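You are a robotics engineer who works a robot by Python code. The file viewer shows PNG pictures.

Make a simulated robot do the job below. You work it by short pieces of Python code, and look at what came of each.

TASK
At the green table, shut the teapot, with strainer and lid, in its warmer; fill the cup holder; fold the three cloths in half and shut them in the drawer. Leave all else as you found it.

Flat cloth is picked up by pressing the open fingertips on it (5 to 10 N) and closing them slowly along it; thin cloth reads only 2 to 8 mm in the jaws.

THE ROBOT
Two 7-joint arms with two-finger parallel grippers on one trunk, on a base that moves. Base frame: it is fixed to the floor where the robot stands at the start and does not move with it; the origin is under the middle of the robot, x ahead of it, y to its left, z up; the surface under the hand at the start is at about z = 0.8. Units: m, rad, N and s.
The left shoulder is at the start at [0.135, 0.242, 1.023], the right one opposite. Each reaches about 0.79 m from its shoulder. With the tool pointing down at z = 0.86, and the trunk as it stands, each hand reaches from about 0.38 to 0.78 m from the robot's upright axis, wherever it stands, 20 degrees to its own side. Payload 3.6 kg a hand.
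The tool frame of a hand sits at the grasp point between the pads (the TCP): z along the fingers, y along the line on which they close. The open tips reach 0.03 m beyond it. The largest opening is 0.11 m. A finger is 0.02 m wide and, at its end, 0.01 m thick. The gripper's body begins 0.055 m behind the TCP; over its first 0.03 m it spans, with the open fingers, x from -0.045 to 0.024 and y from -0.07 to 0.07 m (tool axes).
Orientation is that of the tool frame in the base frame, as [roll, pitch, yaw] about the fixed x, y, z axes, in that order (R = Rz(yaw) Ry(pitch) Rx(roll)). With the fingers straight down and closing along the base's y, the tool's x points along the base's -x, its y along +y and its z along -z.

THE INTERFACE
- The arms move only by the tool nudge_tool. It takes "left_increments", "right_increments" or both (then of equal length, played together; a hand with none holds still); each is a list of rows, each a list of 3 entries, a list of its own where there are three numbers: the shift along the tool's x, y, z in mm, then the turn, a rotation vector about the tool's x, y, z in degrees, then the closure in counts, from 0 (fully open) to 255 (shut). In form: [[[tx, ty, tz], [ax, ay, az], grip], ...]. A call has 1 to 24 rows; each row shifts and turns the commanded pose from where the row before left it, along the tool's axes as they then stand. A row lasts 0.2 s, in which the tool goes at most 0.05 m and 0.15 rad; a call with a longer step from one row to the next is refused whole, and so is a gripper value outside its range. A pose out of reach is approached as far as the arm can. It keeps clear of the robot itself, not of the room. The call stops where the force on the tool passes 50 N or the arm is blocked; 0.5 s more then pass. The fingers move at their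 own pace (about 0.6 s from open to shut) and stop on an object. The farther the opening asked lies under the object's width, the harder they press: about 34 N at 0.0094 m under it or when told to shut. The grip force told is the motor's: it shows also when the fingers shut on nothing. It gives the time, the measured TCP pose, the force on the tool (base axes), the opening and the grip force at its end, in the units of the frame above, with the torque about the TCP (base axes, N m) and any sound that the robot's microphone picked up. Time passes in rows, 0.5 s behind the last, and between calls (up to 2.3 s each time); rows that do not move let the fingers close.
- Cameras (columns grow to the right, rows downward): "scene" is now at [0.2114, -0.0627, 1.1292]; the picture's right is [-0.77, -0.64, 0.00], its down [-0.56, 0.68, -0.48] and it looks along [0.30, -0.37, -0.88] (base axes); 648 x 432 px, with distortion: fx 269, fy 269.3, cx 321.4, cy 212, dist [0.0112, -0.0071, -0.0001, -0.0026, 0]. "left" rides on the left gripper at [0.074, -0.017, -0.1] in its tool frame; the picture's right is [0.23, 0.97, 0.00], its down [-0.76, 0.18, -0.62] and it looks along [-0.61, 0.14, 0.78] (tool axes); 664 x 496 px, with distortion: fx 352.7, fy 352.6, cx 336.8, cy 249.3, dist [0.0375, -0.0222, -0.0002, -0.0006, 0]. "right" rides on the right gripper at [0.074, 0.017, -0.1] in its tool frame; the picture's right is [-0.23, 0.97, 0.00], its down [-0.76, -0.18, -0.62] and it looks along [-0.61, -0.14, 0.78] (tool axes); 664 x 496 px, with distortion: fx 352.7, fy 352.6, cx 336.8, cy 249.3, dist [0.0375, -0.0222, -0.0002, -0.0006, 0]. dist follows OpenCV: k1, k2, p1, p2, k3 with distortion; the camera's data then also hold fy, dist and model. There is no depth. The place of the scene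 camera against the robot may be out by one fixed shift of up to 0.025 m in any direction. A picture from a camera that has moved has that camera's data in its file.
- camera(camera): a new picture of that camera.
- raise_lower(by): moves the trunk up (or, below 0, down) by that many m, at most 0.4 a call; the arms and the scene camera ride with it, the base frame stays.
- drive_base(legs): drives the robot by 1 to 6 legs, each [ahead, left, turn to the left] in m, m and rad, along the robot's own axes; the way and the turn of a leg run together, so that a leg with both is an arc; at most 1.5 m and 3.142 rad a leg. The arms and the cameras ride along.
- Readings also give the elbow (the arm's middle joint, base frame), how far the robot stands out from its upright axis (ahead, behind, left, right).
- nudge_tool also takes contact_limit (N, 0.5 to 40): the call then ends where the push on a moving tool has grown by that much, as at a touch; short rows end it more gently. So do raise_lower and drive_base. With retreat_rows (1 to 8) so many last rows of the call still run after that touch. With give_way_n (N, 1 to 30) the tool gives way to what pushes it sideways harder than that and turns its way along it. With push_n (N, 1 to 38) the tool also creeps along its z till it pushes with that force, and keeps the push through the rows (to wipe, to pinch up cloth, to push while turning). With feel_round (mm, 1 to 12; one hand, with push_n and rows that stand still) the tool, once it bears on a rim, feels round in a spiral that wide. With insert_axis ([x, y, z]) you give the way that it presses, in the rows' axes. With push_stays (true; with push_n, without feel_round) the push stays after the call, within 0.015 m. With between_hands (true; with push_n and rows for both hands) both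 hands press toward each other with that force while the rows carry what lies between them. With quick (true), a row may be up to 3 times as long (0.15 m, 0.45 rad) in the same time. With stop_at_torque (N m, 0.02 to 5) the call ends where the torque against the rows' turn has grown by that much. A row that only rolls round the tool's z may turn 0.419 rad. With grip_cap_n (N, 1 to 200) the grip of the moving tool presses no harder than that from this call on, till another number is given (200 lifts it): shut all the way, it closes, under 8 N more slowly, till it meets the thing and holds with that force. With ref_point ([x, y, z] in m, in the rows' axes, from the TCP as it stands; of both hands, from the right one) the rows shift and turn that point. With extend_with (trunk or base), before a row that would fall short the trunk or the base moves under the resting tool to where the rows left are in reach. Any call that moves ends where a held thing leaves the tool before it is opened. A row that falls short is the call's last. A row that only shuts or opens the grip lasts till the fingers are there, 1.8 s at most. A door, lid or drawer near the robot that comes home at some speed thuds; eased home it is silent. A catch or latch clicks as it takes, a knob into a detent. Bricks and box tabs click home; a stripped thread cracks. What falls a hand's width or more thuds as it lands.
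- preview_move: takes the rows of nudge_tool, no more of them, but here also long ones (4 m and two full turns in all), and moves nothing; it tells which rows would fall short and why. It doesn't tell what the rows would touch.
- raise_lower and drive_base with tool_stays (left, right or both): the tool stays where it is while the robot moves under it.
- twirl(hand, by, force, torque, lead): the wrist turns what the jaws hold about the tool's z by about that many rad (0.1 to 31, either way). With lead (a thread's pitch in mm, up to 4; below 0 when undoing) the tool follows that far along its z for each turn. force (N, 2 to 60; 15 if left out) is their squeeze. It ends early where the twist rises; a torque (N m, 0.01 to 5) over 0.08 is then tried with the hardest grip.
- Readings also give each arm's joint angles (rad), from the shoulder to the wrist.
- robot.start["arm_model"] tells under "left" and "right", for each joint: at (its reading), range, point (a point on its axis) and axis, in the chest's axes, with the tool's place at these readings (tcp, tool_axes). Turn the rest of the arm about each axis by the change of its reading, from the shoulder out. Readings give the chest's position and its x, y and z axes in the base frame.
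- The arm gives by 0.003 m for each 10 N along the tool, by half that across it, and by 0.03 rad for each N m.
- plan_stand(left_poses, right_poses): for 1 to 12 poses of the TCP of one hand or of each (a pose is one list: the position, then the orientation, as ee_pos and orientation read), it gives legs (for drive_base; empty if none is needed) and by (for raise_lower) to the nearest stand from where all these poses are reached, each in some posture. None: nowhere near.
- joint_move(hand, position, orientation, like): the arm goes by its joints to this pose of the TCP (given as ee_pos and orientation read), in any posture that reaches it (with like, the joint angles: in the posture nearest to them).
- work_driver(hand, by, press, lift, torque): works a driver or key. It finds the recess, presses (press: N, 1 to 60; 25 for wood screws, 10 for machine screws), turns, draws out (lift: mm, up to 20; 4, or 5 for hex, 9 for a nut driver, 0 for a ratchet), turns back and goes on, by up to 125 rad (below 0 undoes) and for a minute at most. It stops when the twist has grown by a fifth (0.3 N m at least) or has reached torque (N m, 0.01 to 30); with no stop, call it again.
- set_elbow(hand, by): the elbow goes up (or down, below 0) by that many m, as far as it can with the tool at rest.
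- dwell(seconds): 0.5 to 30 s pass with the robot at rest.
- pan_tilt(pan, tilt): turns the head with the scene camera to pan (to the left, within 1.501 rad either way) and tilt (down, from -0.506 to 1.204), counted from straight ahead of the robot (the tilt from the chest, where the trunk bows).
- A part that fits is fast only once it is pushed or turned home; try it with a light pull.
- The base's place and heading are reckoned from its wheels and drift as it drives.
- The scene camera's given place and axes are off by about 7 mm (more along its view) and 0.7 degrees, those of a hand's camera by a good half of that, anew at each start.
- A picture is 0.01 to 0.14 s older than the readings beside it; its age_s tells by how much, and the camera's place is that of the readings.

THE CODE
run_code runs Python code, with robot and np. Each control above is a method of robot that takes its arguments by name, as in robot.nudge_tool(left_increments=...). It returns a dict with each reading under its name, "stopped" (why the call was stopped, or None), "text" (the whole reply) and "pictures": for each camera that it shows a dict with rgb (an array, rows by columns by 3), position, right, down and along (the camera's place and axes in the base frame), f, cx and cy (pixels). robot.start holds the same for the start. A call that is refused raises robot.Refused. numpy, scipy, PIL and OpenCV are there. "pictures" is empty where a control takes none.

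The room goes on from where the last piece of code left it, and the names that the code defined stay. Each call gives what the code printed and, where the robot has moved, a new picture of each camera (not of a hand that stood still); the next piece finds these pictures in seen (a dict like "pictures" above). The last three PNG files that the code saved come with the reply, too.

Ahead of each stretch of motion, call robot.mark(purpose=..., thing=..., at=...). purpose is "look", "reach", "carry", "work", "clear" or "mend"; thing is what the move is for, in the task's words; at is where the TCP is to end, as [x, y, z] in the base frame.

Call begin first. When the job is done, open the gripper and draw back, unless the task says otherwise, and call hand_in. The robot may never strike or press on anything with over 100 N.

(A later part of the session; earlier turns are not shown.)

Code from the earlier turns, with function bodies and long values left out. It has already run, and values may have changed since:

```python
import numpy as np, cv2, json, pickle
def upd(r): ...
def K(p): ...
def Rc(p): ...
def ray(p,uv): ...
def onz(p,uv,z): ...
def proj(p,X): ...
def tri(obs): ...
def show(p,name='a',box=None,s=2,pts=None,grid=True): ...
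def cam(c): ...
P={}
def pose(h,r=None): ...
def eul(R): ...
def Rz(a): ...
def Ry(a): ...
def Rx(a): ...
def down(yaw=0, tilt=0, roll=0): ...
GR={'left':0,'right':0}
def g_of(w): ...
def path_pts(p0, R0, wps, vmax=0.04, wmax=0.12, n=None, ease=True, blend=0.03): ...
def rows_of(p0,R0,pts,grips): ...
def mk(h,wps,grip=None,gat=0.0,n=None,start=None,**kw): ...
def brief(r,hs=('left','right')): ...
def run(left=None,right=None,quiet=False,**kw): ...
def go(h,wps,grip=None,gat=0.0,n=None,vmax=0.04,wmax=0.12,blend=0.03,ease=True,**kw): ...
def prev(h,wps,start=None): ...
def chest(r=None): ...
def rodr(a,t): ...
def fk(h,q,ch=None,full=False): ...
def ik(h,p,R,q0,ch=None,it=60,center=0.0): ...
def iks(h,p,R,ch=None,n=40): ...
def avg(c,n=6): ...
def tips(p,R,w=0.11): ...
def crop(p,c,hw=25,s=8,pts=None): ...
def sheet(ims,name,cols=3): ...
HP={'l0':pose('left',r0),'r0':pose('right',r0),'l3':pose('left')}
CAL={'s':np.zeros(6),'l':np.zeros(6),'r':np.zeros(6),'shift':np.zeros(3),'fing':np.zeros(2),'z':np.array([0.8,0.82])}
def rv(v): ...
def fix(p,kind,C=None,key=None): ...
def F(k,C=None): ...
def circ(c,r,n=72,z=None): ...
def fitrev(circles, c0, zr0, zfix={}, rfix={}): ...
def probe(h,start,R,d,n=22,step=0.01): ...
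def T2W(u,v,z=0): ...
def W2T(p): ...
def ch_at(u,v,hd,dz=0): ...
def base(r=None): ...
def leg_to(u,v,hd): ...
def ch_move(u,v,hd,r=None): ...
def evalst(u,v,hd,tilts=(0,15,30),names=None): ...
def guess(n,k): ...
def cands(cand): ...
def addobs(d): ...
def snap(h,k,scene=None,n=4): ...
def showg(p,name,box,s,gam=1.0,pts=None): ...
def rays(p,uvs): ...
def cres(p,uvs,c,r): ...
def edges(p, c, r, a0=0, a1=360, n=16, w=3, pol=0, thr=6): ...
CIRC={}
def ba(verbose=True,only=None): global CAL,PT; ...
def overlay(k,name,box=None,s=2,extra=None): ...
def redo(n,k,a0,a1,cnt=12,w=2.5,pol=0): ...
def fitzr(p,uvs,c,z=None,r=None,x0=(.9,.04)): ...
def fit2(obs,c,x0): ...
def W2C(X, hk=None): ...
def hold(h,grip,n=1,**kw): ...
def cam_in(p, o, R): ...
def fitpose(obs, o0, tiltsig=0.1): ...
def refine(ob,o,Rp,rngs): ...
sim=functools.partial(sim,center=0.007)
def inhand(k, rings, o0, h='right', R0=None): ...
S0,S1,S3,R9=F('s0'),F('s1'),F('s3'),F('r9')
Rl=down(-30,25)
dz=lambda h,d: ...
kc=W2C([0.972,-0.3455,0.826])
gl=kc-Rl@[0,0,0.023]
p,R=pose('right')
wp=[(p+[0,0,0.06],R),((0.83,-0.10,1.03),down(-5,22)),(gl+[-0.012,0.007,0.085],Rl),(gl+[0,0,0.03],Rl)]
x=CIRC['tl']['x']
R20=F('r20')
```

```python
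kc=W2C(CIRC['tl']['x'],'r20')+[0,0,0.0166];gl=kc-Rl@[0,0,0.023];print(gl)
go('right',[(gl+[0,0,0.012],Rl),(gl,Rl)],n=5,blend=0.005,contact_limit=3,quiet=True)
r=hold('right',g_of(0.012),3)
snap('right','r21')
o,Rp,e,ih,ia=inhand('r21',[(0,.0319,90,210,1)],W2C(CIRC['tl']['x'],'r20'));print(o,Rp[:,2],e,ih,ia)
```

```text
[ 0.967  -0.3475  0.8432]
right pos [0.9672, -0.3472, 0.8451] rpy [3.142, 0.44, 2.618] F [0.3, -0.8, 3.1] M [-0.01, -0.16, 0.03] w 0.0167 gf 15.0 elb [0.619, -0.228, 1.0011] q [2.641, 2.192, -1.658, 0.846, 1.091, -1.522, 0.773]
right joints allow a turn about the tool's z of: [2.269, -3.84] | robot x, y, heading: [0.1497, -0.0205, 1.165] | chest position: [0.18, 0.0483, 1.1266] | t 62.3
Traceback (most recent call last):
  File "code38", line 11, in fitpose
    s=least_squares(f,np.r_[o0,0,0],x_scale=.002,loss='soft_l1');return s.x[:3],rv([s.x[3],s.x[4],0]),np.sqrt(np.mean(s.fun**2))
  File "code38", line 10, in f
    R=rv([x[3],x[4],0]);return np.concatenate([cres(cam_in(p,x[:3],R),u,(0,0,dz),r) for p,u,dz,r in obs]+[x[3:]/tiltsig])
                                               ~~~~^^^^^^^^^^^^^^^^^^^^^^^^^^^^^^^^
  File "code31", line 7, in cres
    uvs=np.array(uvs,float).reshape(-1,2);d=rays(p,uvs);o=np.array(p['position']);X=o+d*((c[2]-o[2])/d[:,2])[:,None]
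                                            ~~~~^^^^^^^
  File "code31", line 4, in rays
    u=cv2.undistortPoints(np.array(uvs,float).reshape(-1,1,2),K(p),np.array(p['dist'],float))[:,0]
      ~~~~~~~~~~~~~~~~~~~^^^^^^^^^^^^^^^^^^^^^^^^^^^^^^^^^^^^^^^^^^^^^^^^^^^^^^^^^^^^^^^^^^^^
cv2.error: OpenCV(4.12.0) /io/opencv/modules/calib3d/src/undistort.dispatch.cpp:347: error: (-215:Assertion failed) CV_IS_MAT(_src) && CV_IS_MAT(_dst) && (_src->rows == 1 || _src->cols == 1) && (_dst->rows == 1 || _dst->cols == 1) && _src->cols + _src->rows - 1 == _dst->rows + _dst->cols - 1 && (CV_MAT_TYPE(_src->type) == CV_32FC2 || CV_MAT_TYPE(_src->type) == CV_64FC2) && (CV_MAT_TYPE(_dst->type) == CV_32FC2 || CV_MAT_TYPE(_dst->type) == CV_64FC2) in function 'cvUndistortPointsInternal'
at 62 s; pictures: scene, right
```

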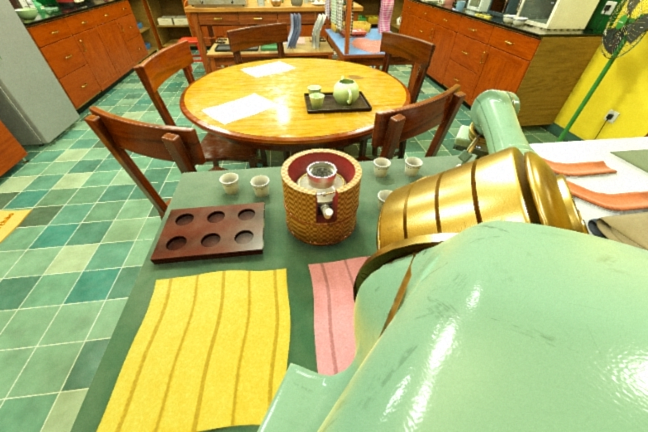

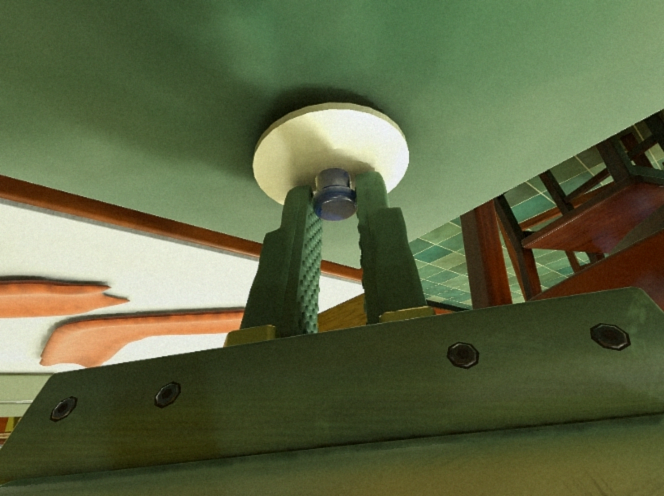

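```python
p21=fix(P['r21'],'r')
o,Rp,e=fitpose([(p21,[(330,108),(290,118),(262,143),(253,168),(262,191),(280,204),(375,115),(400,135),(409,160),(400,185)],0,.0319)],W2C(CIRC['tl']['x'],'r20'));print(o,Rp[:,2],e)
ob=[(p21,np.vstack([edges(cam_in(p21,o,Rp),(0,0,0),.0319,a,b,10,2,-1) for a,b in[(20,110),(190,280),(115,185)]]),0,.0319)]
o,Rp,e=fitpose(ob,o);tp,tR=HP['r21'];ih=tR.T@(o-tp);print(o,Rp[:,2],e,ih)
pts=np.vstack([circ((0,0,dz_),r_)@Rp.T+o for dz_,r_ in[(0,.0319),(.0166,.009)]]);show(p21,'a',(230,80,440,260),6,np.vstack([proj(p21,pts)]))
sc2=W2C(CIRC['str2']['x'],'r19');print(sc2)
Rn=down(12,25);hov=np.array([sc2[0],sc2[1],0.985])-Rn@ih
p,R=pose('right');wp=[(p+[0,0,0.05],R),((0.86,-0.13,1.04),down(-10,25)),(hov+[0,-0.01,0.02],Rn),(hov,Rn)]
q,_,_=sim('right',wp);sim('right',[(hov-[0,0,0.04],)],q);print(hov);prev('right',wp+[(hov-[0,0,0.04],)]);
```

```text
[ 0.9756 -0.353   0.8061] [-0.0462  0.0153  0.9988] 0.6314674011203875
[ 0.975  -0.3527  0.8058] [ 0.0016 -0.0013  1.    ] 0.14327215506308352 [ 0.0082 -0.0008  0.0396]
[0.7585 0.0774 0.9464]
right err 0.0000 margin 0.16 [ 1.7015  1.9289 -1.2185  2.352   2.0437 -2.0447  2.0327] elb [ 0.6548 -0.2236  1.1394]
right err 0.0000 margin 0.13 [ 1.6999  1.9508 -1.3763  2.3807  1.8532 -1.8859  1.9881] elb [ 0.6512 -0.2284  1.1355]
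[0.7492 0.0763 1.0243]
every row is in reach
at 62 s; pictures: scene, a.png
```

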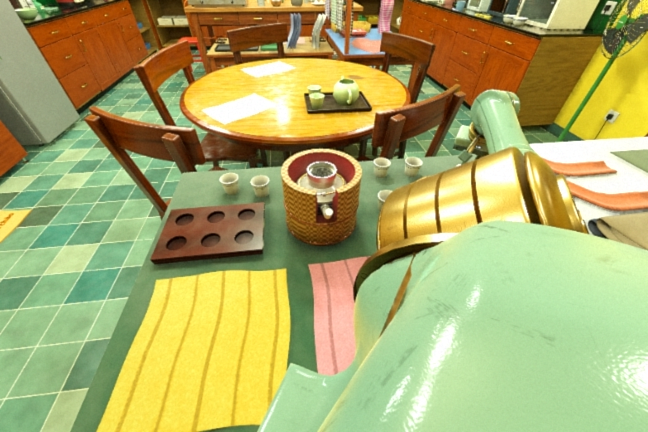

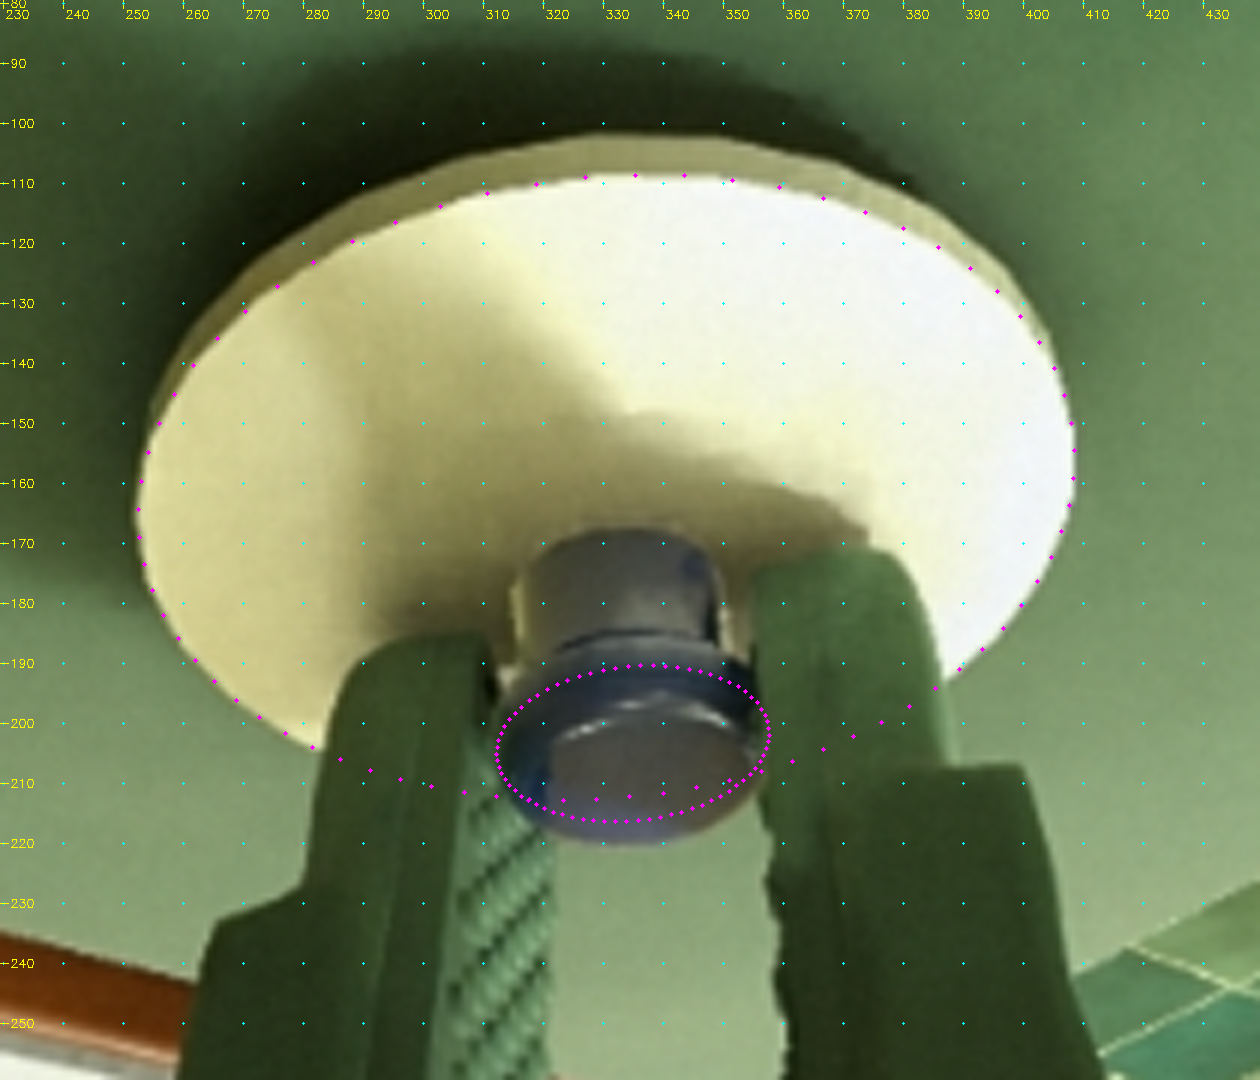

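```python
robot.mark(purpose='carry',thing='teapot lid',at=[float(v) for v in hov-[0,0,0.036]])
go('right',wp,vmax=0.035,blend=0.025)
snap('right','r22','s22')
p22=fix(P['r22'],'r');tp,tR=HP['r22'];o=tp+tR@ih;Rp=np.eye(3)
for w_ in (4,2):
    ob=[(p22,np.vstack([edges(cam_in(p22,o,Rp),(0,0,0),.0319,a+42,b+42,10,w_,0) for a,b in[(20,110),(190,280)]]+[edges(cam_in(p22,o,Rp),(0,0,0),.0319,157,227,8,w_,-1)]),0,.0319)]
    o,Rp,e=fitpose(ob,o)
ih2=tR.T@(o-tp);print(o,Rp[:,2],e,ih2)
pts=np.vstack([circ((0,0,0),.0319)@Rp.T+o,circ(sc2,.0303)]);show(p22,'a',(210,20,460,260),5,proj(p22,pts))
```

```text
right pos [0.7481, 0.0758, 1.0235] rpy [-3.14, 0.438, -2.927] F [-0.5, -0.5, -0.1] M [0.06, -0.02, 0.01] w 0.0167 gf 15.3 elb [0.6601, -0.216, 1.1051] q [2.056, 1.909, -1.492, 2.361, 2.112, -2.241, 2.115]
right joints allow a turn about the tool's z of: [0.873, -5.411] | robot x, y, heading: [0.1497, -0.0205, 1.165] | chest position: [0.1802, 0.0483, 1.1271] | t 66.5
[0.7568 0.0767 0.9845] [0.0031 0.0017 1.    ] 0.14147079954558175 [ 0.0087 -0.0009  0.039 ]
at 66 s; pictures: scene, right, a.png
```

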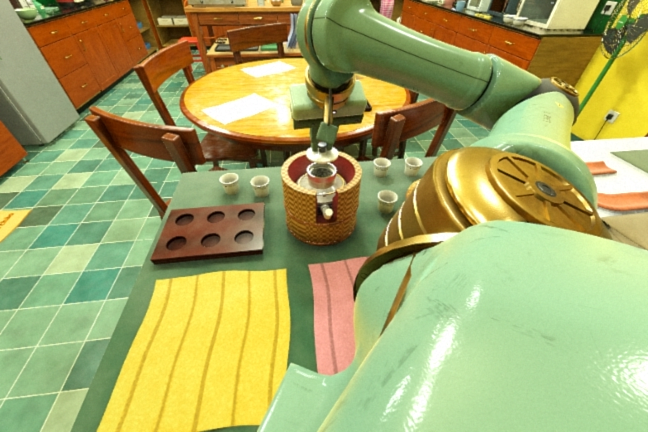

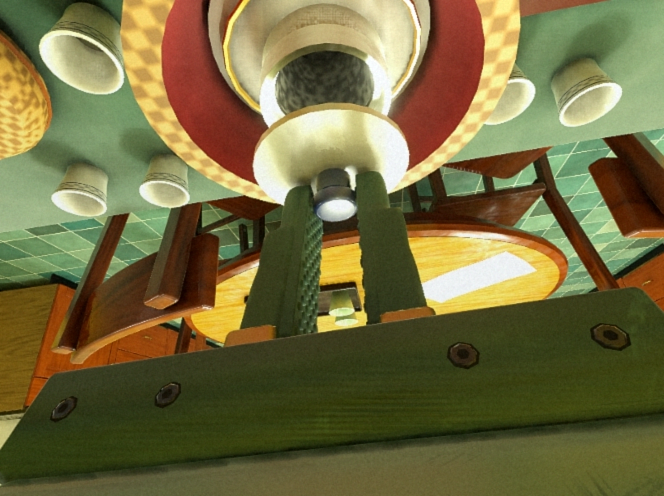

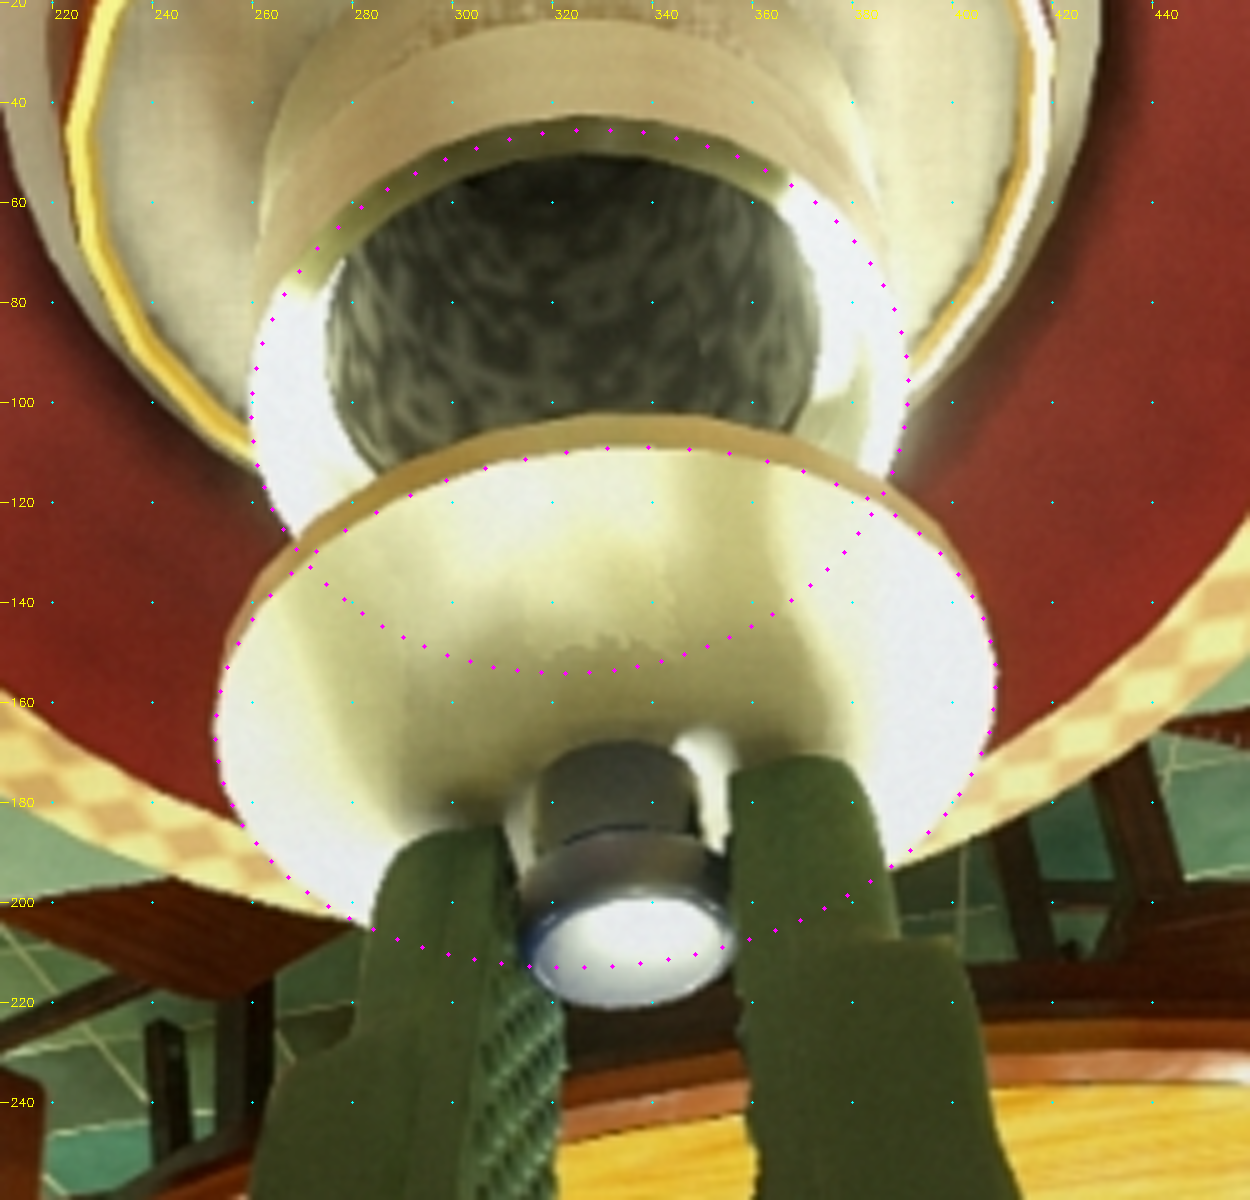

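```python
oc,_,e=fitpose([(p22,[(328,42.3),(300,47.5),(355,48),(259.5,103),(391,95),(265,120)],0,.0303)],sc2,0.001);print(oc,e)
p,R=pose('right');d=np.array([oc[0]-o[0],oc[1]-o[1],0.9464+0.0028-o[2]]);print(d)
r=go('right',[(p+[d[0],d[1],d[2]*0.5],R),(p+d-[0,0,0.003],)],vmax=0.005,ease=False,blend=0.002,contact_limit=2.5)
snap('right','r23')
p23=fix(P['r23'],'r');show(p23,'a',(210,20,460,260),5)
```

```text
[0.7582 0.0774 0.945 ] 0.317987393941791
[ 0.0014  0.0007 -0.0353]
STOPPED: stopped in row 8 (right hand): the force on the tool changed by as much as was asked; the commanded pose now lies on the row's line, as far along as the tool got
right pos [0.7495, 0.0763, 0.987] rpy [-3.14, 0.44, -2.927] F [-0.8, -1.0, 2.0] M [0.08, -0.09, 0.02] w 0.0167 gf 14.7 elb [0.6541, -0.2231, 1.095] q [2.084, 1.946, -1.655, 2.382, 1.922, -2.1, 2.044]
right joints allow a turn about the tool's z of: [0.873, -5.411] | robot x, y, heading: [0.1497, -0.0205, 1.165] | chest position: [0.1799, 0.0482, 1.127] | stopped in row 8 (right hand): the force on the tool changed by as much as was asked; the commanded pose now lies on the row's line, as far along as the tool got | t 68.9
at 69 s; pictures: scene, right, a.png
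```

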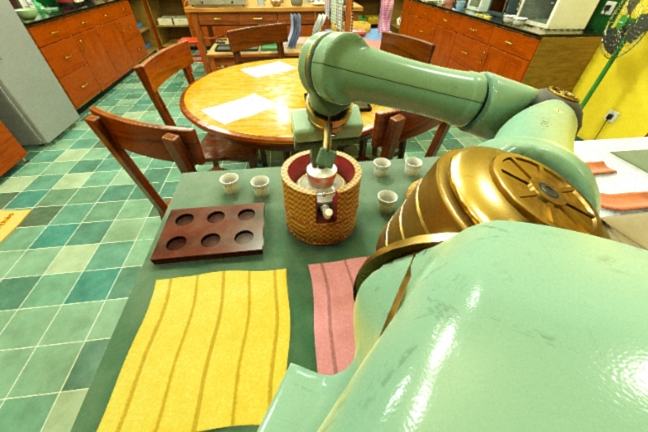

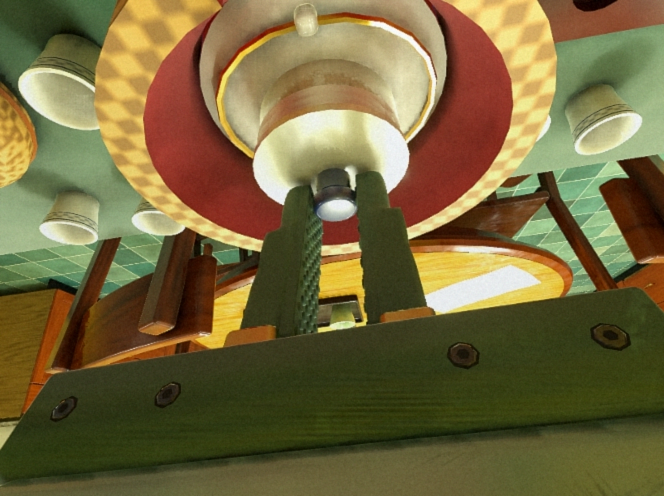

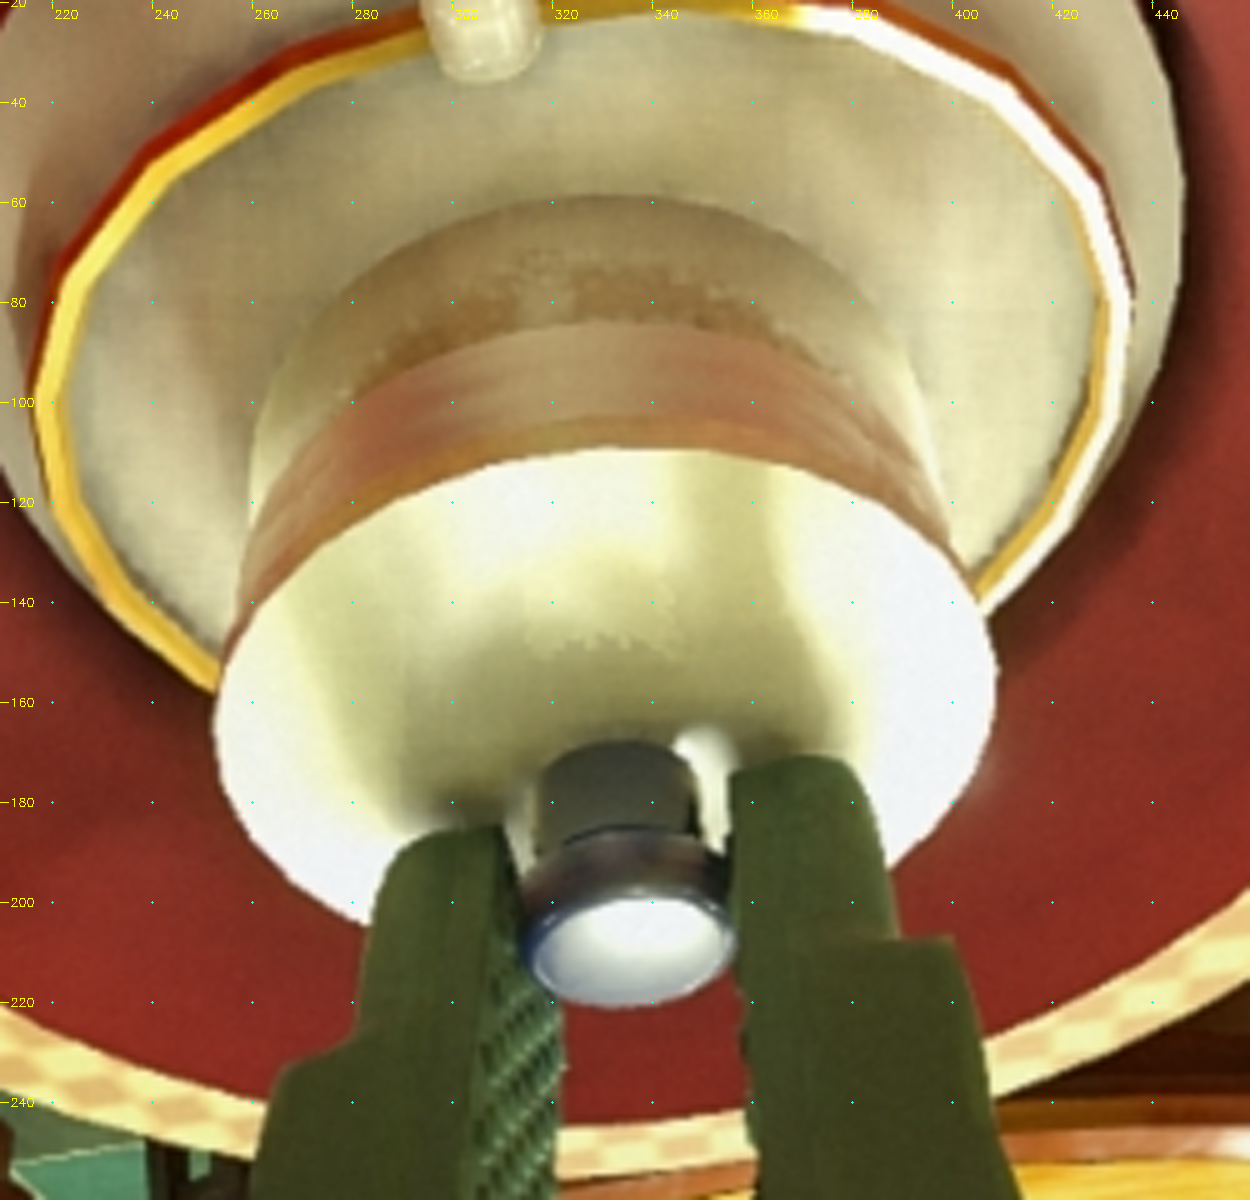

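```python
show(P['r8'],'a',(0,135,190,300),6);show(P['s0'],'b',(60,5,185,100),9)
```

```text
at 69 s; pictures: a.png, b.png
```

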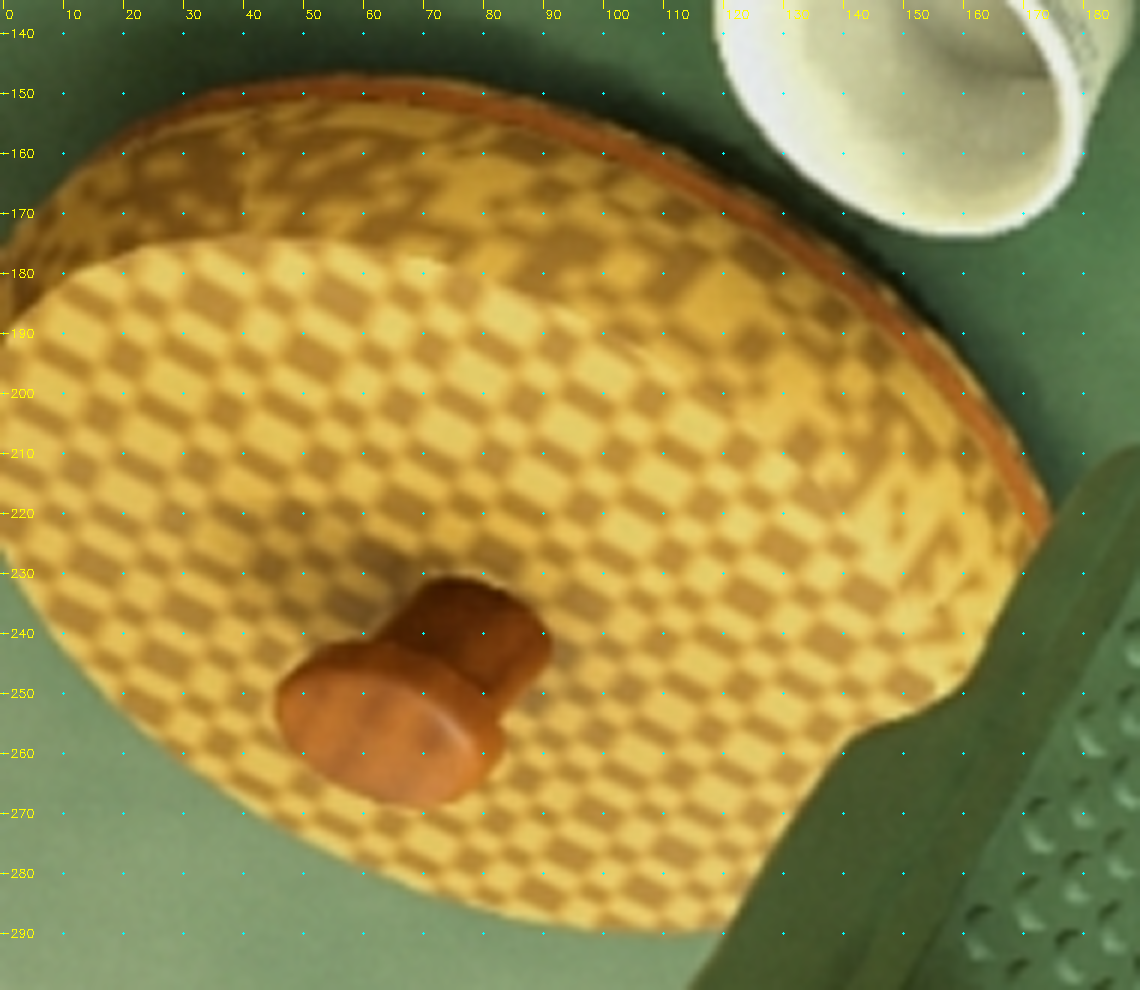

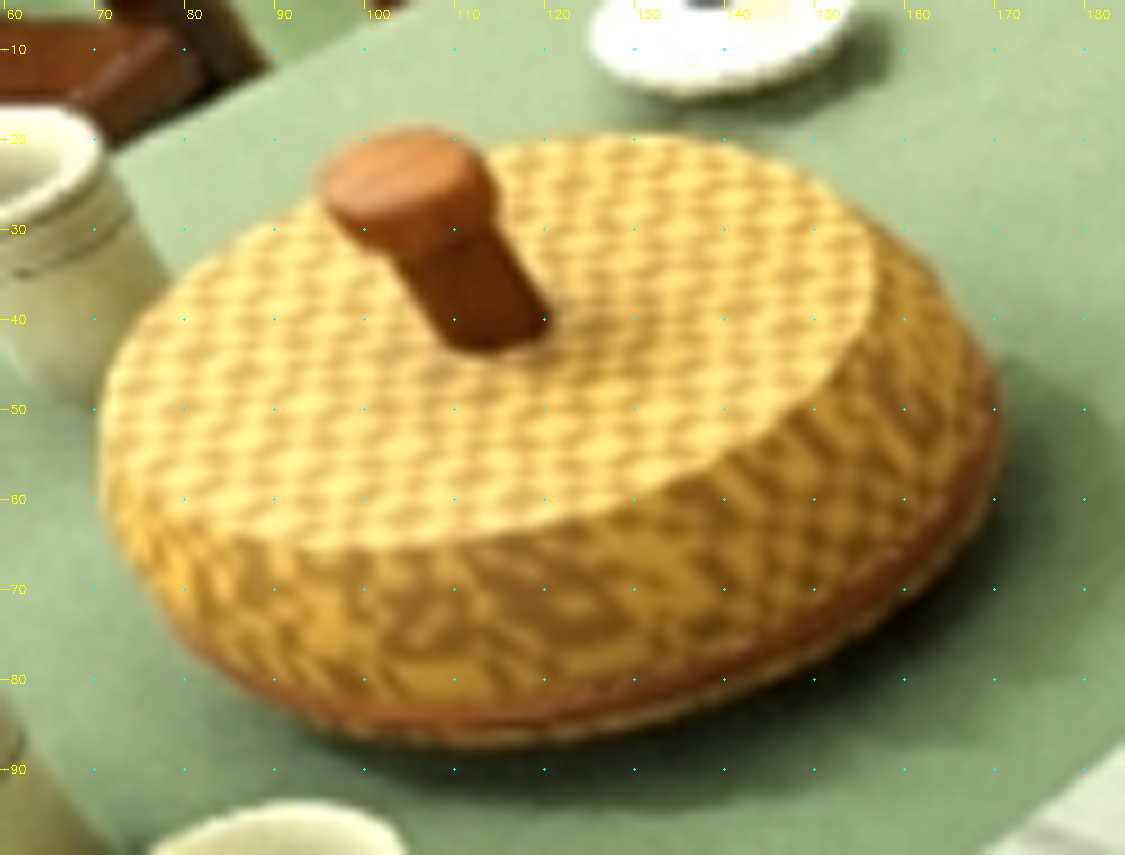

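```python
S0,S3,R8=F('s0'),F('s3'),F('r8')
cw,zr,e=fitrev([[(R8,[(60,146.5),(100,154),(140,176),(170,210),(20,156)]),(S0,[(113,87.3),(140,82.5),(165,67),(92,83.5)]),(S3,[(415,221.5),(390,215.5),(437,216.5)])],
 [(R8,[(40,173.5),(75,178.5),(10,181),(20,253),(60,280),(110,290)]),(S0,[(100,65.5),(130,60),(157,37),(133,19),(70.5,52),(85,31)])],
 [(R8,[(45.5,252),(68,269.3),(83,260),(56,242.5)]),(S0,[(95.2,25.5),(106,19),(114,24)]),(S3,[(406,178.5),(418.7,179.5),(412,175.3)])],
 [(R8,[(75,230.5),(91.3,241),(85,233.5)]),(S0,[(113,43.7),(121,40.5),(108,42)]),(S3,[(411,191),(406,189.5),(415.5,190)])]],(.834,-.225),[(.81,.084),(.84,.07),(.866,.013),(.84,.01)])
print(cw,zr,e)
kw=W2C([cw[0],cw[1],zr[3,0]],'r8');Rk=down(-20,0);gk=kw+[0,0,0.036];print(gk)
p,R=pose('right');wp=[(p+[0,0,0.035],R),((0.79,-0.08,1.02),down(-8,10)),(gk+[0,0.01,0.075],Rk),(gk+[0,0,0.032],Rk)]
q,_,_=sim('right',wp);q,_,_=sim('right',[(gk,)],q);q,_,_=sim('right',[(gk+[0,0,.1],),((.79,-.07,1.075),),((.758,.078,1.065),down(5)),((.758,.078,1.02),)],q);prev('right',wp);
```

```text
[ 0.8209 -0.2211] [[0.8109 0.0838]
 [0.8428 0.0723]
 [0.8692 0.016 ]
 [0.8435 0.0114]] 0.561004454029259
[ 0.8183 -0.2204  0.8792]
right err 0.0000 margin 0.15 [ 1.9981  2.3962 -1.628   1.6425  2.1115 -2.0616  1.455 ] elb [ 0.5438 -0.3085  1.0759]
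right err 0.0000 margin 0.16 [ 2.0607  2.4073 -1.7211  1.6289  2.0198 -1.987   1.4037] elb [ 0.542  -0.3061  1.0599]
right err 0.0000 margin 0.17 [ 1.0548  1.9252 -0.7561  1.9956  2.4582 -1.9308  1.8767] elb [ 0.6643 -0.1955  1.1984]
every row is in reach
at 69 s; pictures: scene
```

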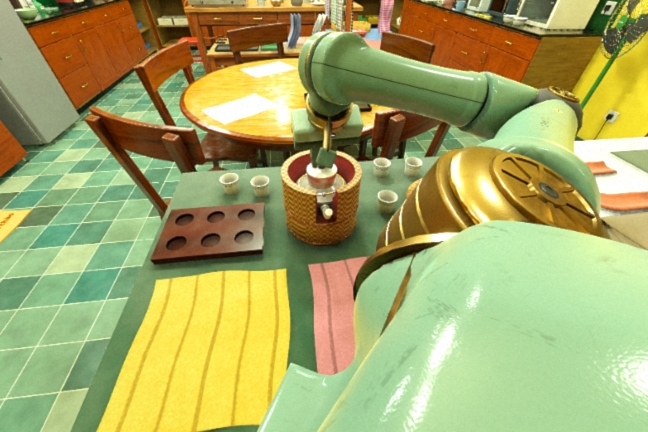

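```python
robot.mark(purpose='clear',thing='teapot lid',at=[0.75,0.076,1.02])
r=hold('right',g_of(0.036),2,quiet=True);snap('right','r24')
robot.mark(purpose='reach',thing='warmer lid',at=[float(v) for v in gk])
go('right',wp,grip=g_of(0.06),gat=0.3,vmax=0.04,blend=0.02)
snap('right','r25','s25');show(P['r25'],'a',(100,0,580,340),2.5 if 0 else 3);show(P['r24'],'b',(210,20,460,260),4);show(P['s25'],'c',(270,130,380,250),8)
```

```text
right pos [0.8169, -0.2206, 0.9108] rpy [3.138, 0.0, 2.791] F [0.2, -0.2, -0.1] M [0.02, 0.0, 0.0] w 0.0596 gf 0.0 elb [0.5459, -0.295, 1.0281] q [2.232, 2.414, -1.606, 1.649, 2.133, -2.361, 1.597]
right joints allow a turn about the tool's z of: [2.443, -4.887] | robot x, y, heading: [0.1497, -0.0205, 1.165] | chest position: [0.1802, 0.0488, 1.1263] | t 72.6
at 73 s; pictures: scene, right, a.png, b.png, c.png
```

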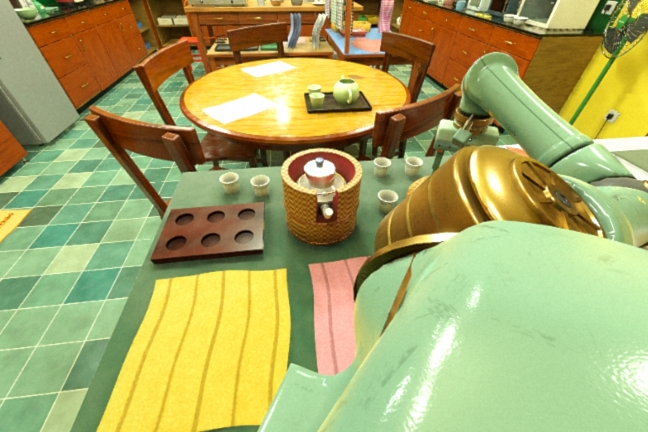

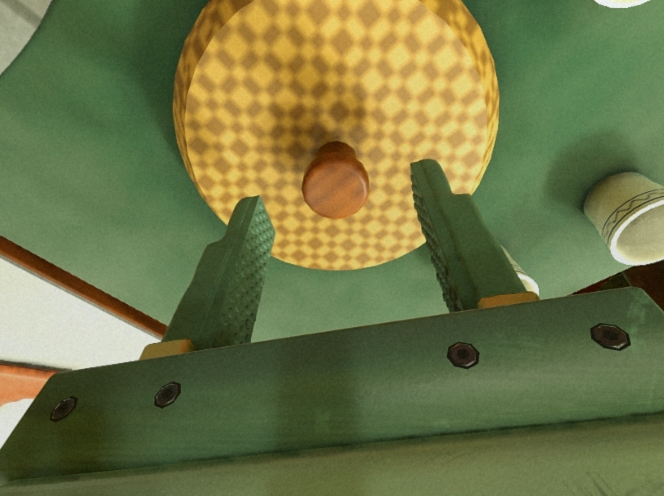

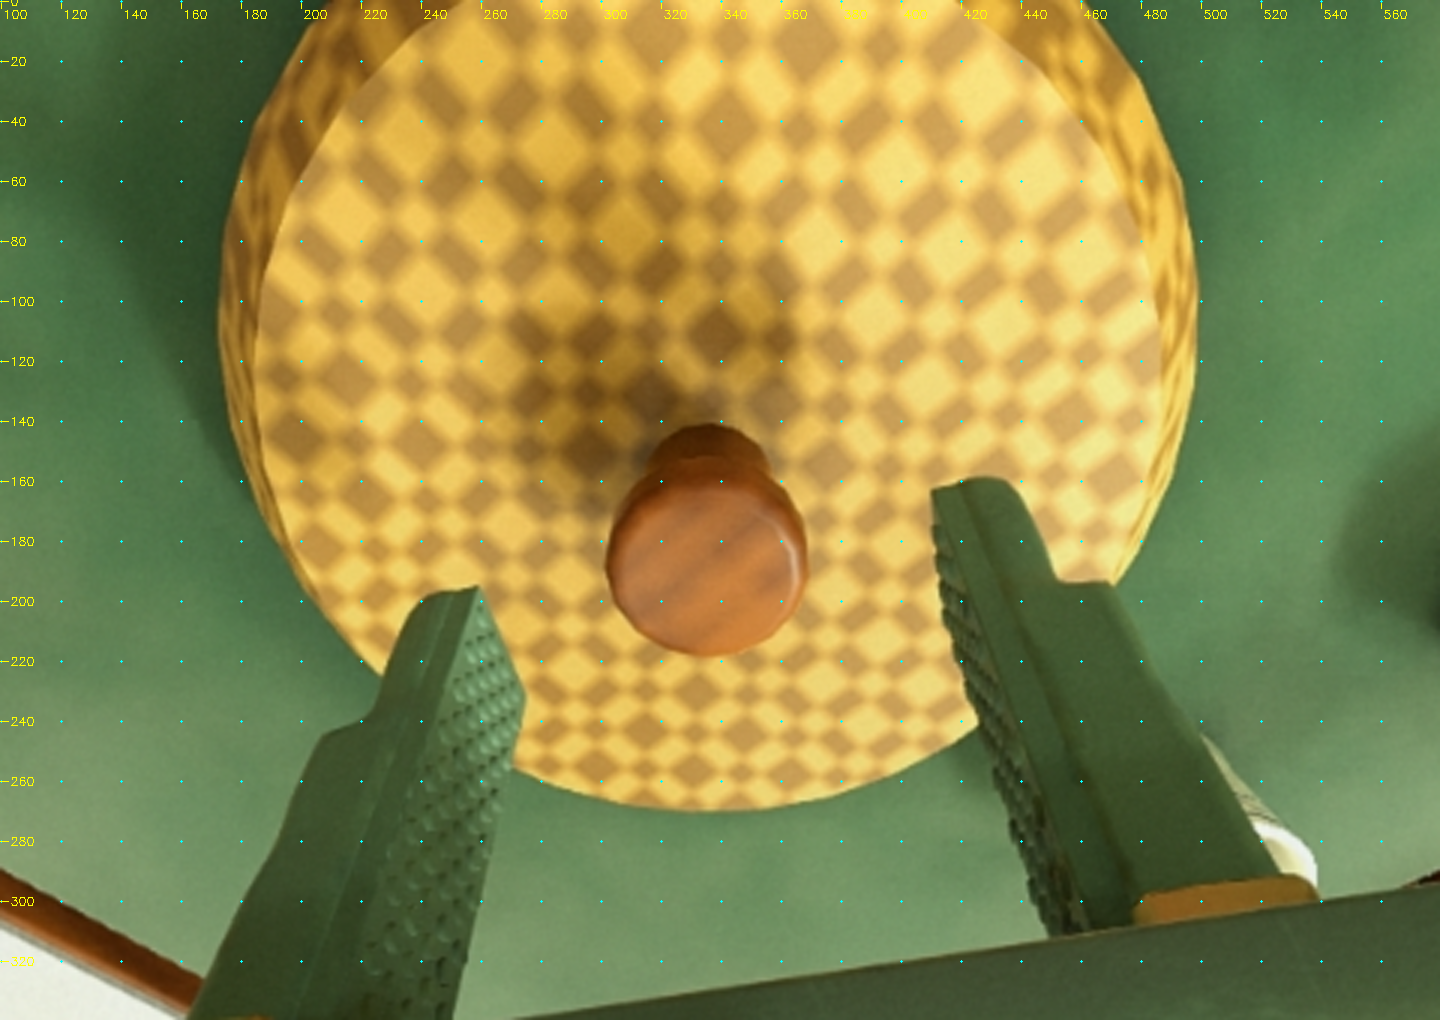

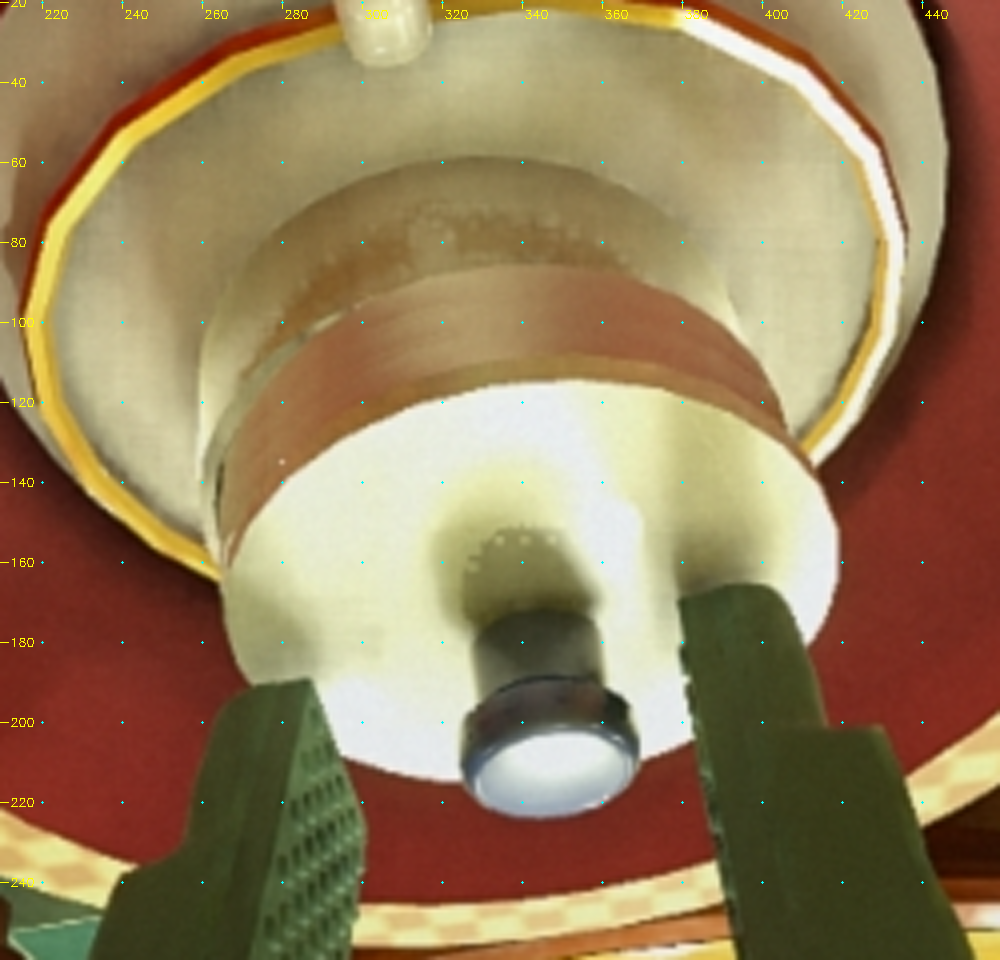

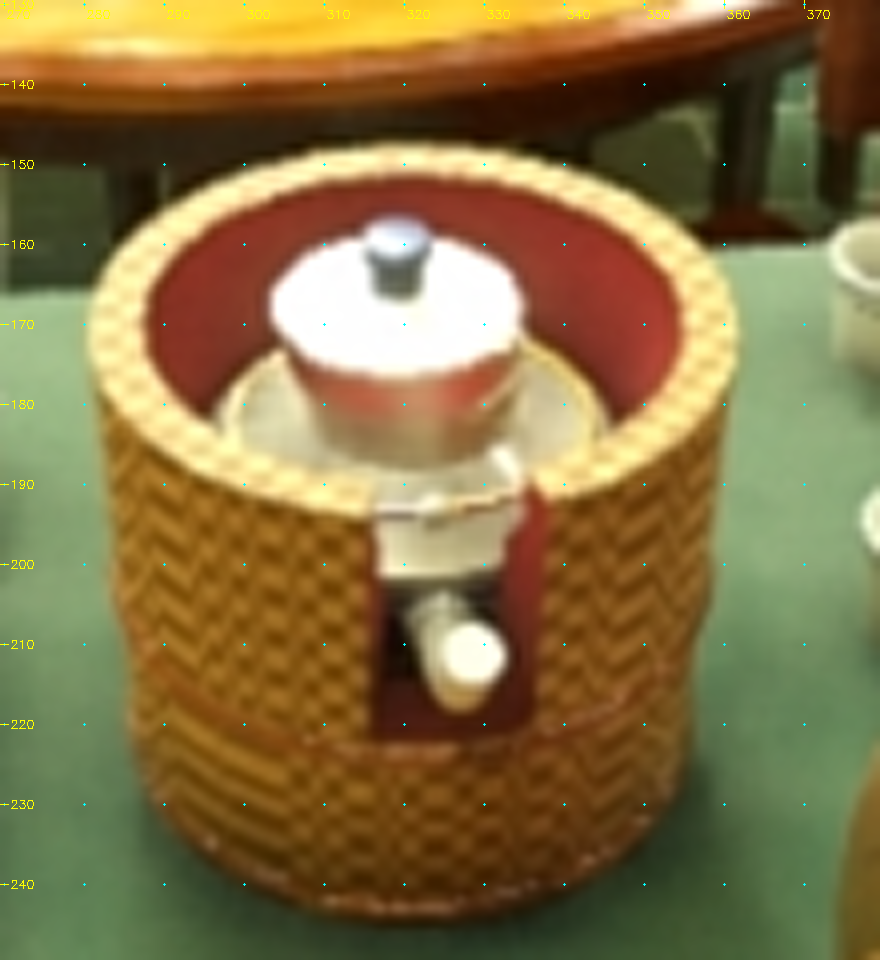

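```python
p24=fix(P['r24'],'r')
o4,Rp4,e=fitpose([(p24,[(350,114.5),(310,122),(280,141),(265.5,168),(270,187),(315,214),(385,120),(410,136),(419,158),(412,178),(378,206)],0,.0319)],(.758,.08,.948),0.3);print('lid r24',o4,Rp4[:,2],e)
o3,Rp3,e=fitpose([(p23,[(335,109),(290,118.5),(262,143),(252.5,165),(262,190),(280,203),(375,114),(400,133),(409,157),(400,183)],0,.0319)],(.758,.08,.948),0.3);print('lid r23',o3,Rp3[:,2],e)
print('collar low r24',fitpose([(p24,[(345,85.3),(310,90.5),(280,109),(268,130),(380,93),(400,109)],0,.0303)],(.758,.08,.936),0.001)[0])
print('collar low r23',fitpose([(p23,[(335,84),(300,88.5),(275,104),(260,128),(370,90),(395,112)],0,.0303)],(.758,.08,.936),0.001)[0])
print('neck base r24',fitpose([(p24,[(330,58.5),(295,66),(270,88),(260,110),(365,65),(388,86)],0,.0303)],(.758,.08,.92),0.001)[0])
S25=F('s25')
print('lid s25',fitpose([(S25,[(303.3,168),(334.8,168),(319,176.3),(309,161),(329,161)],0,.0319)],(.758,.08,.948),0.05))
print('strainer s20',fitpose([(F('s20'),[(306,169),(336.5,169.5),(321,160.7),(321,177.7)],0,.0303)],(.758,.08,.948),0.05))
print('warmer s25',fitpose([(S25,[(280.3,170),(361.7,170),(321,147.3),(315.7,194),(337.7,192.3)],0,.0817)],(.758,.08,.948),0.001)[0],'s20',fitpose([(F('s20'),[(280.3,170.5),(361.5,170.5),(321,147.7),(315.5,194.3),(337.5,192.7)],0,.0817)],(.758,.08,.948),0.001)[0])
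ims=[crop(P[k],(321,176),24,14) for k in('s15','s20','s25')];sheet(ims,'a',3)
```

```text
lid r24 [0.7609 0.0822 0.9475] [0.003  0.0048 1.    ] 0.2448369309774819
lid r23 [0.7581 0.0773 0.9481] [-0.0116 -0.0062  0.9999] 0.6323639820598626
collar low r24 [0.7584 0.0812 0.9339]
collar low r23 [0.7579 0.0776 0.9334]
neck base r24 [0.7594 0.0785 0.9177]
lid s25 (array([0.7615, 0.0814, 0.9495]), array([[ 1.    ,  0.    ,  0.0064],
       [ 0.    ,  1.    , -0.0002],
       [-0.0064,  0.0002,  1.    ]]), np.float64(0.08078659516007974))
strainer s20 (array([0.75  , 0.0763, 0.9541]), array([[ 1.    , -0.    ,  0.0043],
       [-0.    ,  1.    ,  0.    ],
       [-0.0043, -0.    ,  1.    ]]), np.float64(0.05667718868772359))
warmer s25 [0.7546 0.0771 0.9518] s20 [0.7553 0.0769 0.9508]
at 73 s; pictures: none, as the robot has not moved
```

```python
CIRC['wtop']=dict(x=np.array([cw[0],cw[1],.8428,.0723]),obs={'r8':[(40,173.5),(75,178.5),(10,181),(20,253),(60,280),(110,290)],'s0':[(100,65.5),(130,60),(157,37),(133,19),(70.5,52),(85,31)],'r25':[(243,1),(200,57),(185,120),(197,183),(290,263),(335,270),(395,257),(481,160),(486,110),(462,42),(425,3)]})
CIRC['wk']=dict(x=np.array([cw[0],cw[1],.869,.016]),obs={'r8':[(45.5,252),(68,269.3),(83,260),(56,242.5)],'s0':[(95.2,25.5),(106,19),(114,24)],'r25':[(301.7,188),(369,186),(335,218.3),(312,209),(359,208)]},same=('wtop',(0,1)))
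CIRC['wrim']=dict(x=np.array([cw[0],cw[1],.811,.084]),obs={'r8':[(60,146.5),(100,154),(140,176),(170,210),(20,156)],'s0':[(113,87.3),(140,82.5),(165,67),(92,83.5)],'s3':[(415,221.5),(390,215.5),(437,216.5)]},same=('wtop',(0,1)))
ba(False)
for n in('wtop','wk','wrim'): print(n,CIRC[n]['x'],W2C(CIRC[n]['x'],'r25'))
kw=W2C(CIRC['wtop']['x'],'r25');gk=kw+[0,0,0.037];print(gk)
go('right',[(gk+[0,0,0.015],Rk),(gk,Rk)],n=5,blend=0.005,contact_limit=3,quiet=True)
r=hold('right',g_of(0.02),3)
snap('right','r26')
```

```text
wtop [ 0.8208 -0.2219  0.8427  0.0725] [ 0.8173 -0.2227  0.8417]
wk [ 0.8211 -0.222   0.8697  0.0152] [ 0.8175 -0.2228  0.8686]
wrim [ 0.8206 -0.222   0.8106  0.0838] [ 0.8171 -0.2228  0.8096]
[ 0.8173 -0.2227  0.8787]
right pos [0.8177, -0.2228, 0.8786] rpy [3.14, 0.0, 2.791] F [-0.2, 0.1, 0.7] M [0.1, -0.02, 0.01] w 0.0287 gf 30.6 elb [0.5429, -0.287, 1.0041] q [2.334, 2.442, -1.682, 1.628, 2.016, -2.327, 1.531]
right joints allow a turn about the tool's z of: [2.443, -4.712] | robot x, y, heading: [0.1497, -0.0205, 1.165] | chest position: [0.1801, 0.0486, 1.1267] | t 75.3
at 75 s; pictures: scene, right
```

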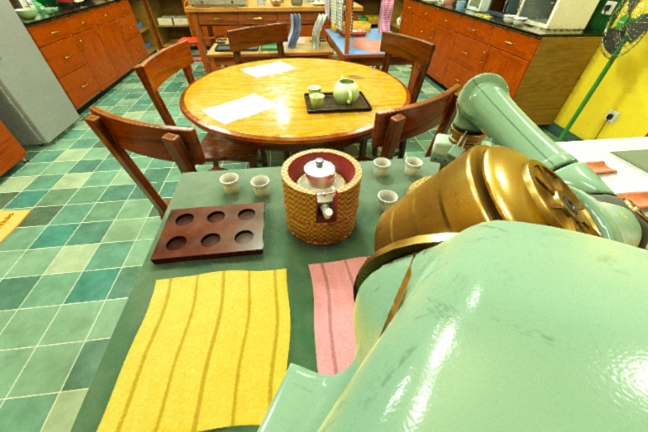

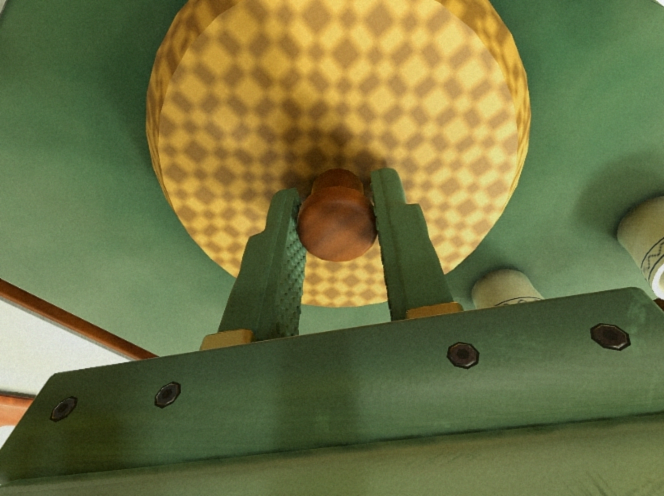

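```python
wc=W2C(CIRC['wout']['x']);print(wc)
p,R=pose('right');Rw=down(5)
wp=[(p+[0,0,0.11],R),((0.80,-0.125,1.078),down(-12)),((wc[0],wc[1]-0.01,1.078),Rw),((wc[0],wc[1],1.058),Rw)]
q,_,_=sim('right',wp);r=prev('right',wp+[((wc[0],wc[1],1.015),)])
if 'every row' in r['text']:
    robot.mark(purpose='carry',thing='warmer lid',at=[float(wc[0]),float(wc[1]),1.018])
    go('right',wp,vmax=0.035,blend=0.02)
    snap('right','r27','s27');show(P['r27'],'a',(100,0,580,340),3);show(P['s27'],'b',(260,90,390,250),7)
```

```text
[0.7572 0.0772 0.9477]
right err 0.0000 margin 0.16 [ 0.999   1.9399 -0.5999  1.9551  2.5919 -2.065   1.9402] elb [ 0.6624 -0.1933  1.2084]
every row is in reach
right pos [0.7566, 0.0777, 1.0575] rpy [3.14, -0.003, -3.058] F [0.1, -0.4, -1.2] M [0.06, 0.01, 0.01] w 0.0287 gf 31.0 elb [0.672, -0.1909, 1.1781] q [1.213, 1.854, -0.721, 1.957, 2.635, -2.243, 2.086]
right joints allow a turn about the tool's z of: [1.745, -5.411] | robot x, y, heading: [0.1497, -0.0205, 1.165] | chest position: [0.1803, 0.0483, 1.1272] | t 78.9
at 79 s; pictures: scene, right, a.png, b.png
```

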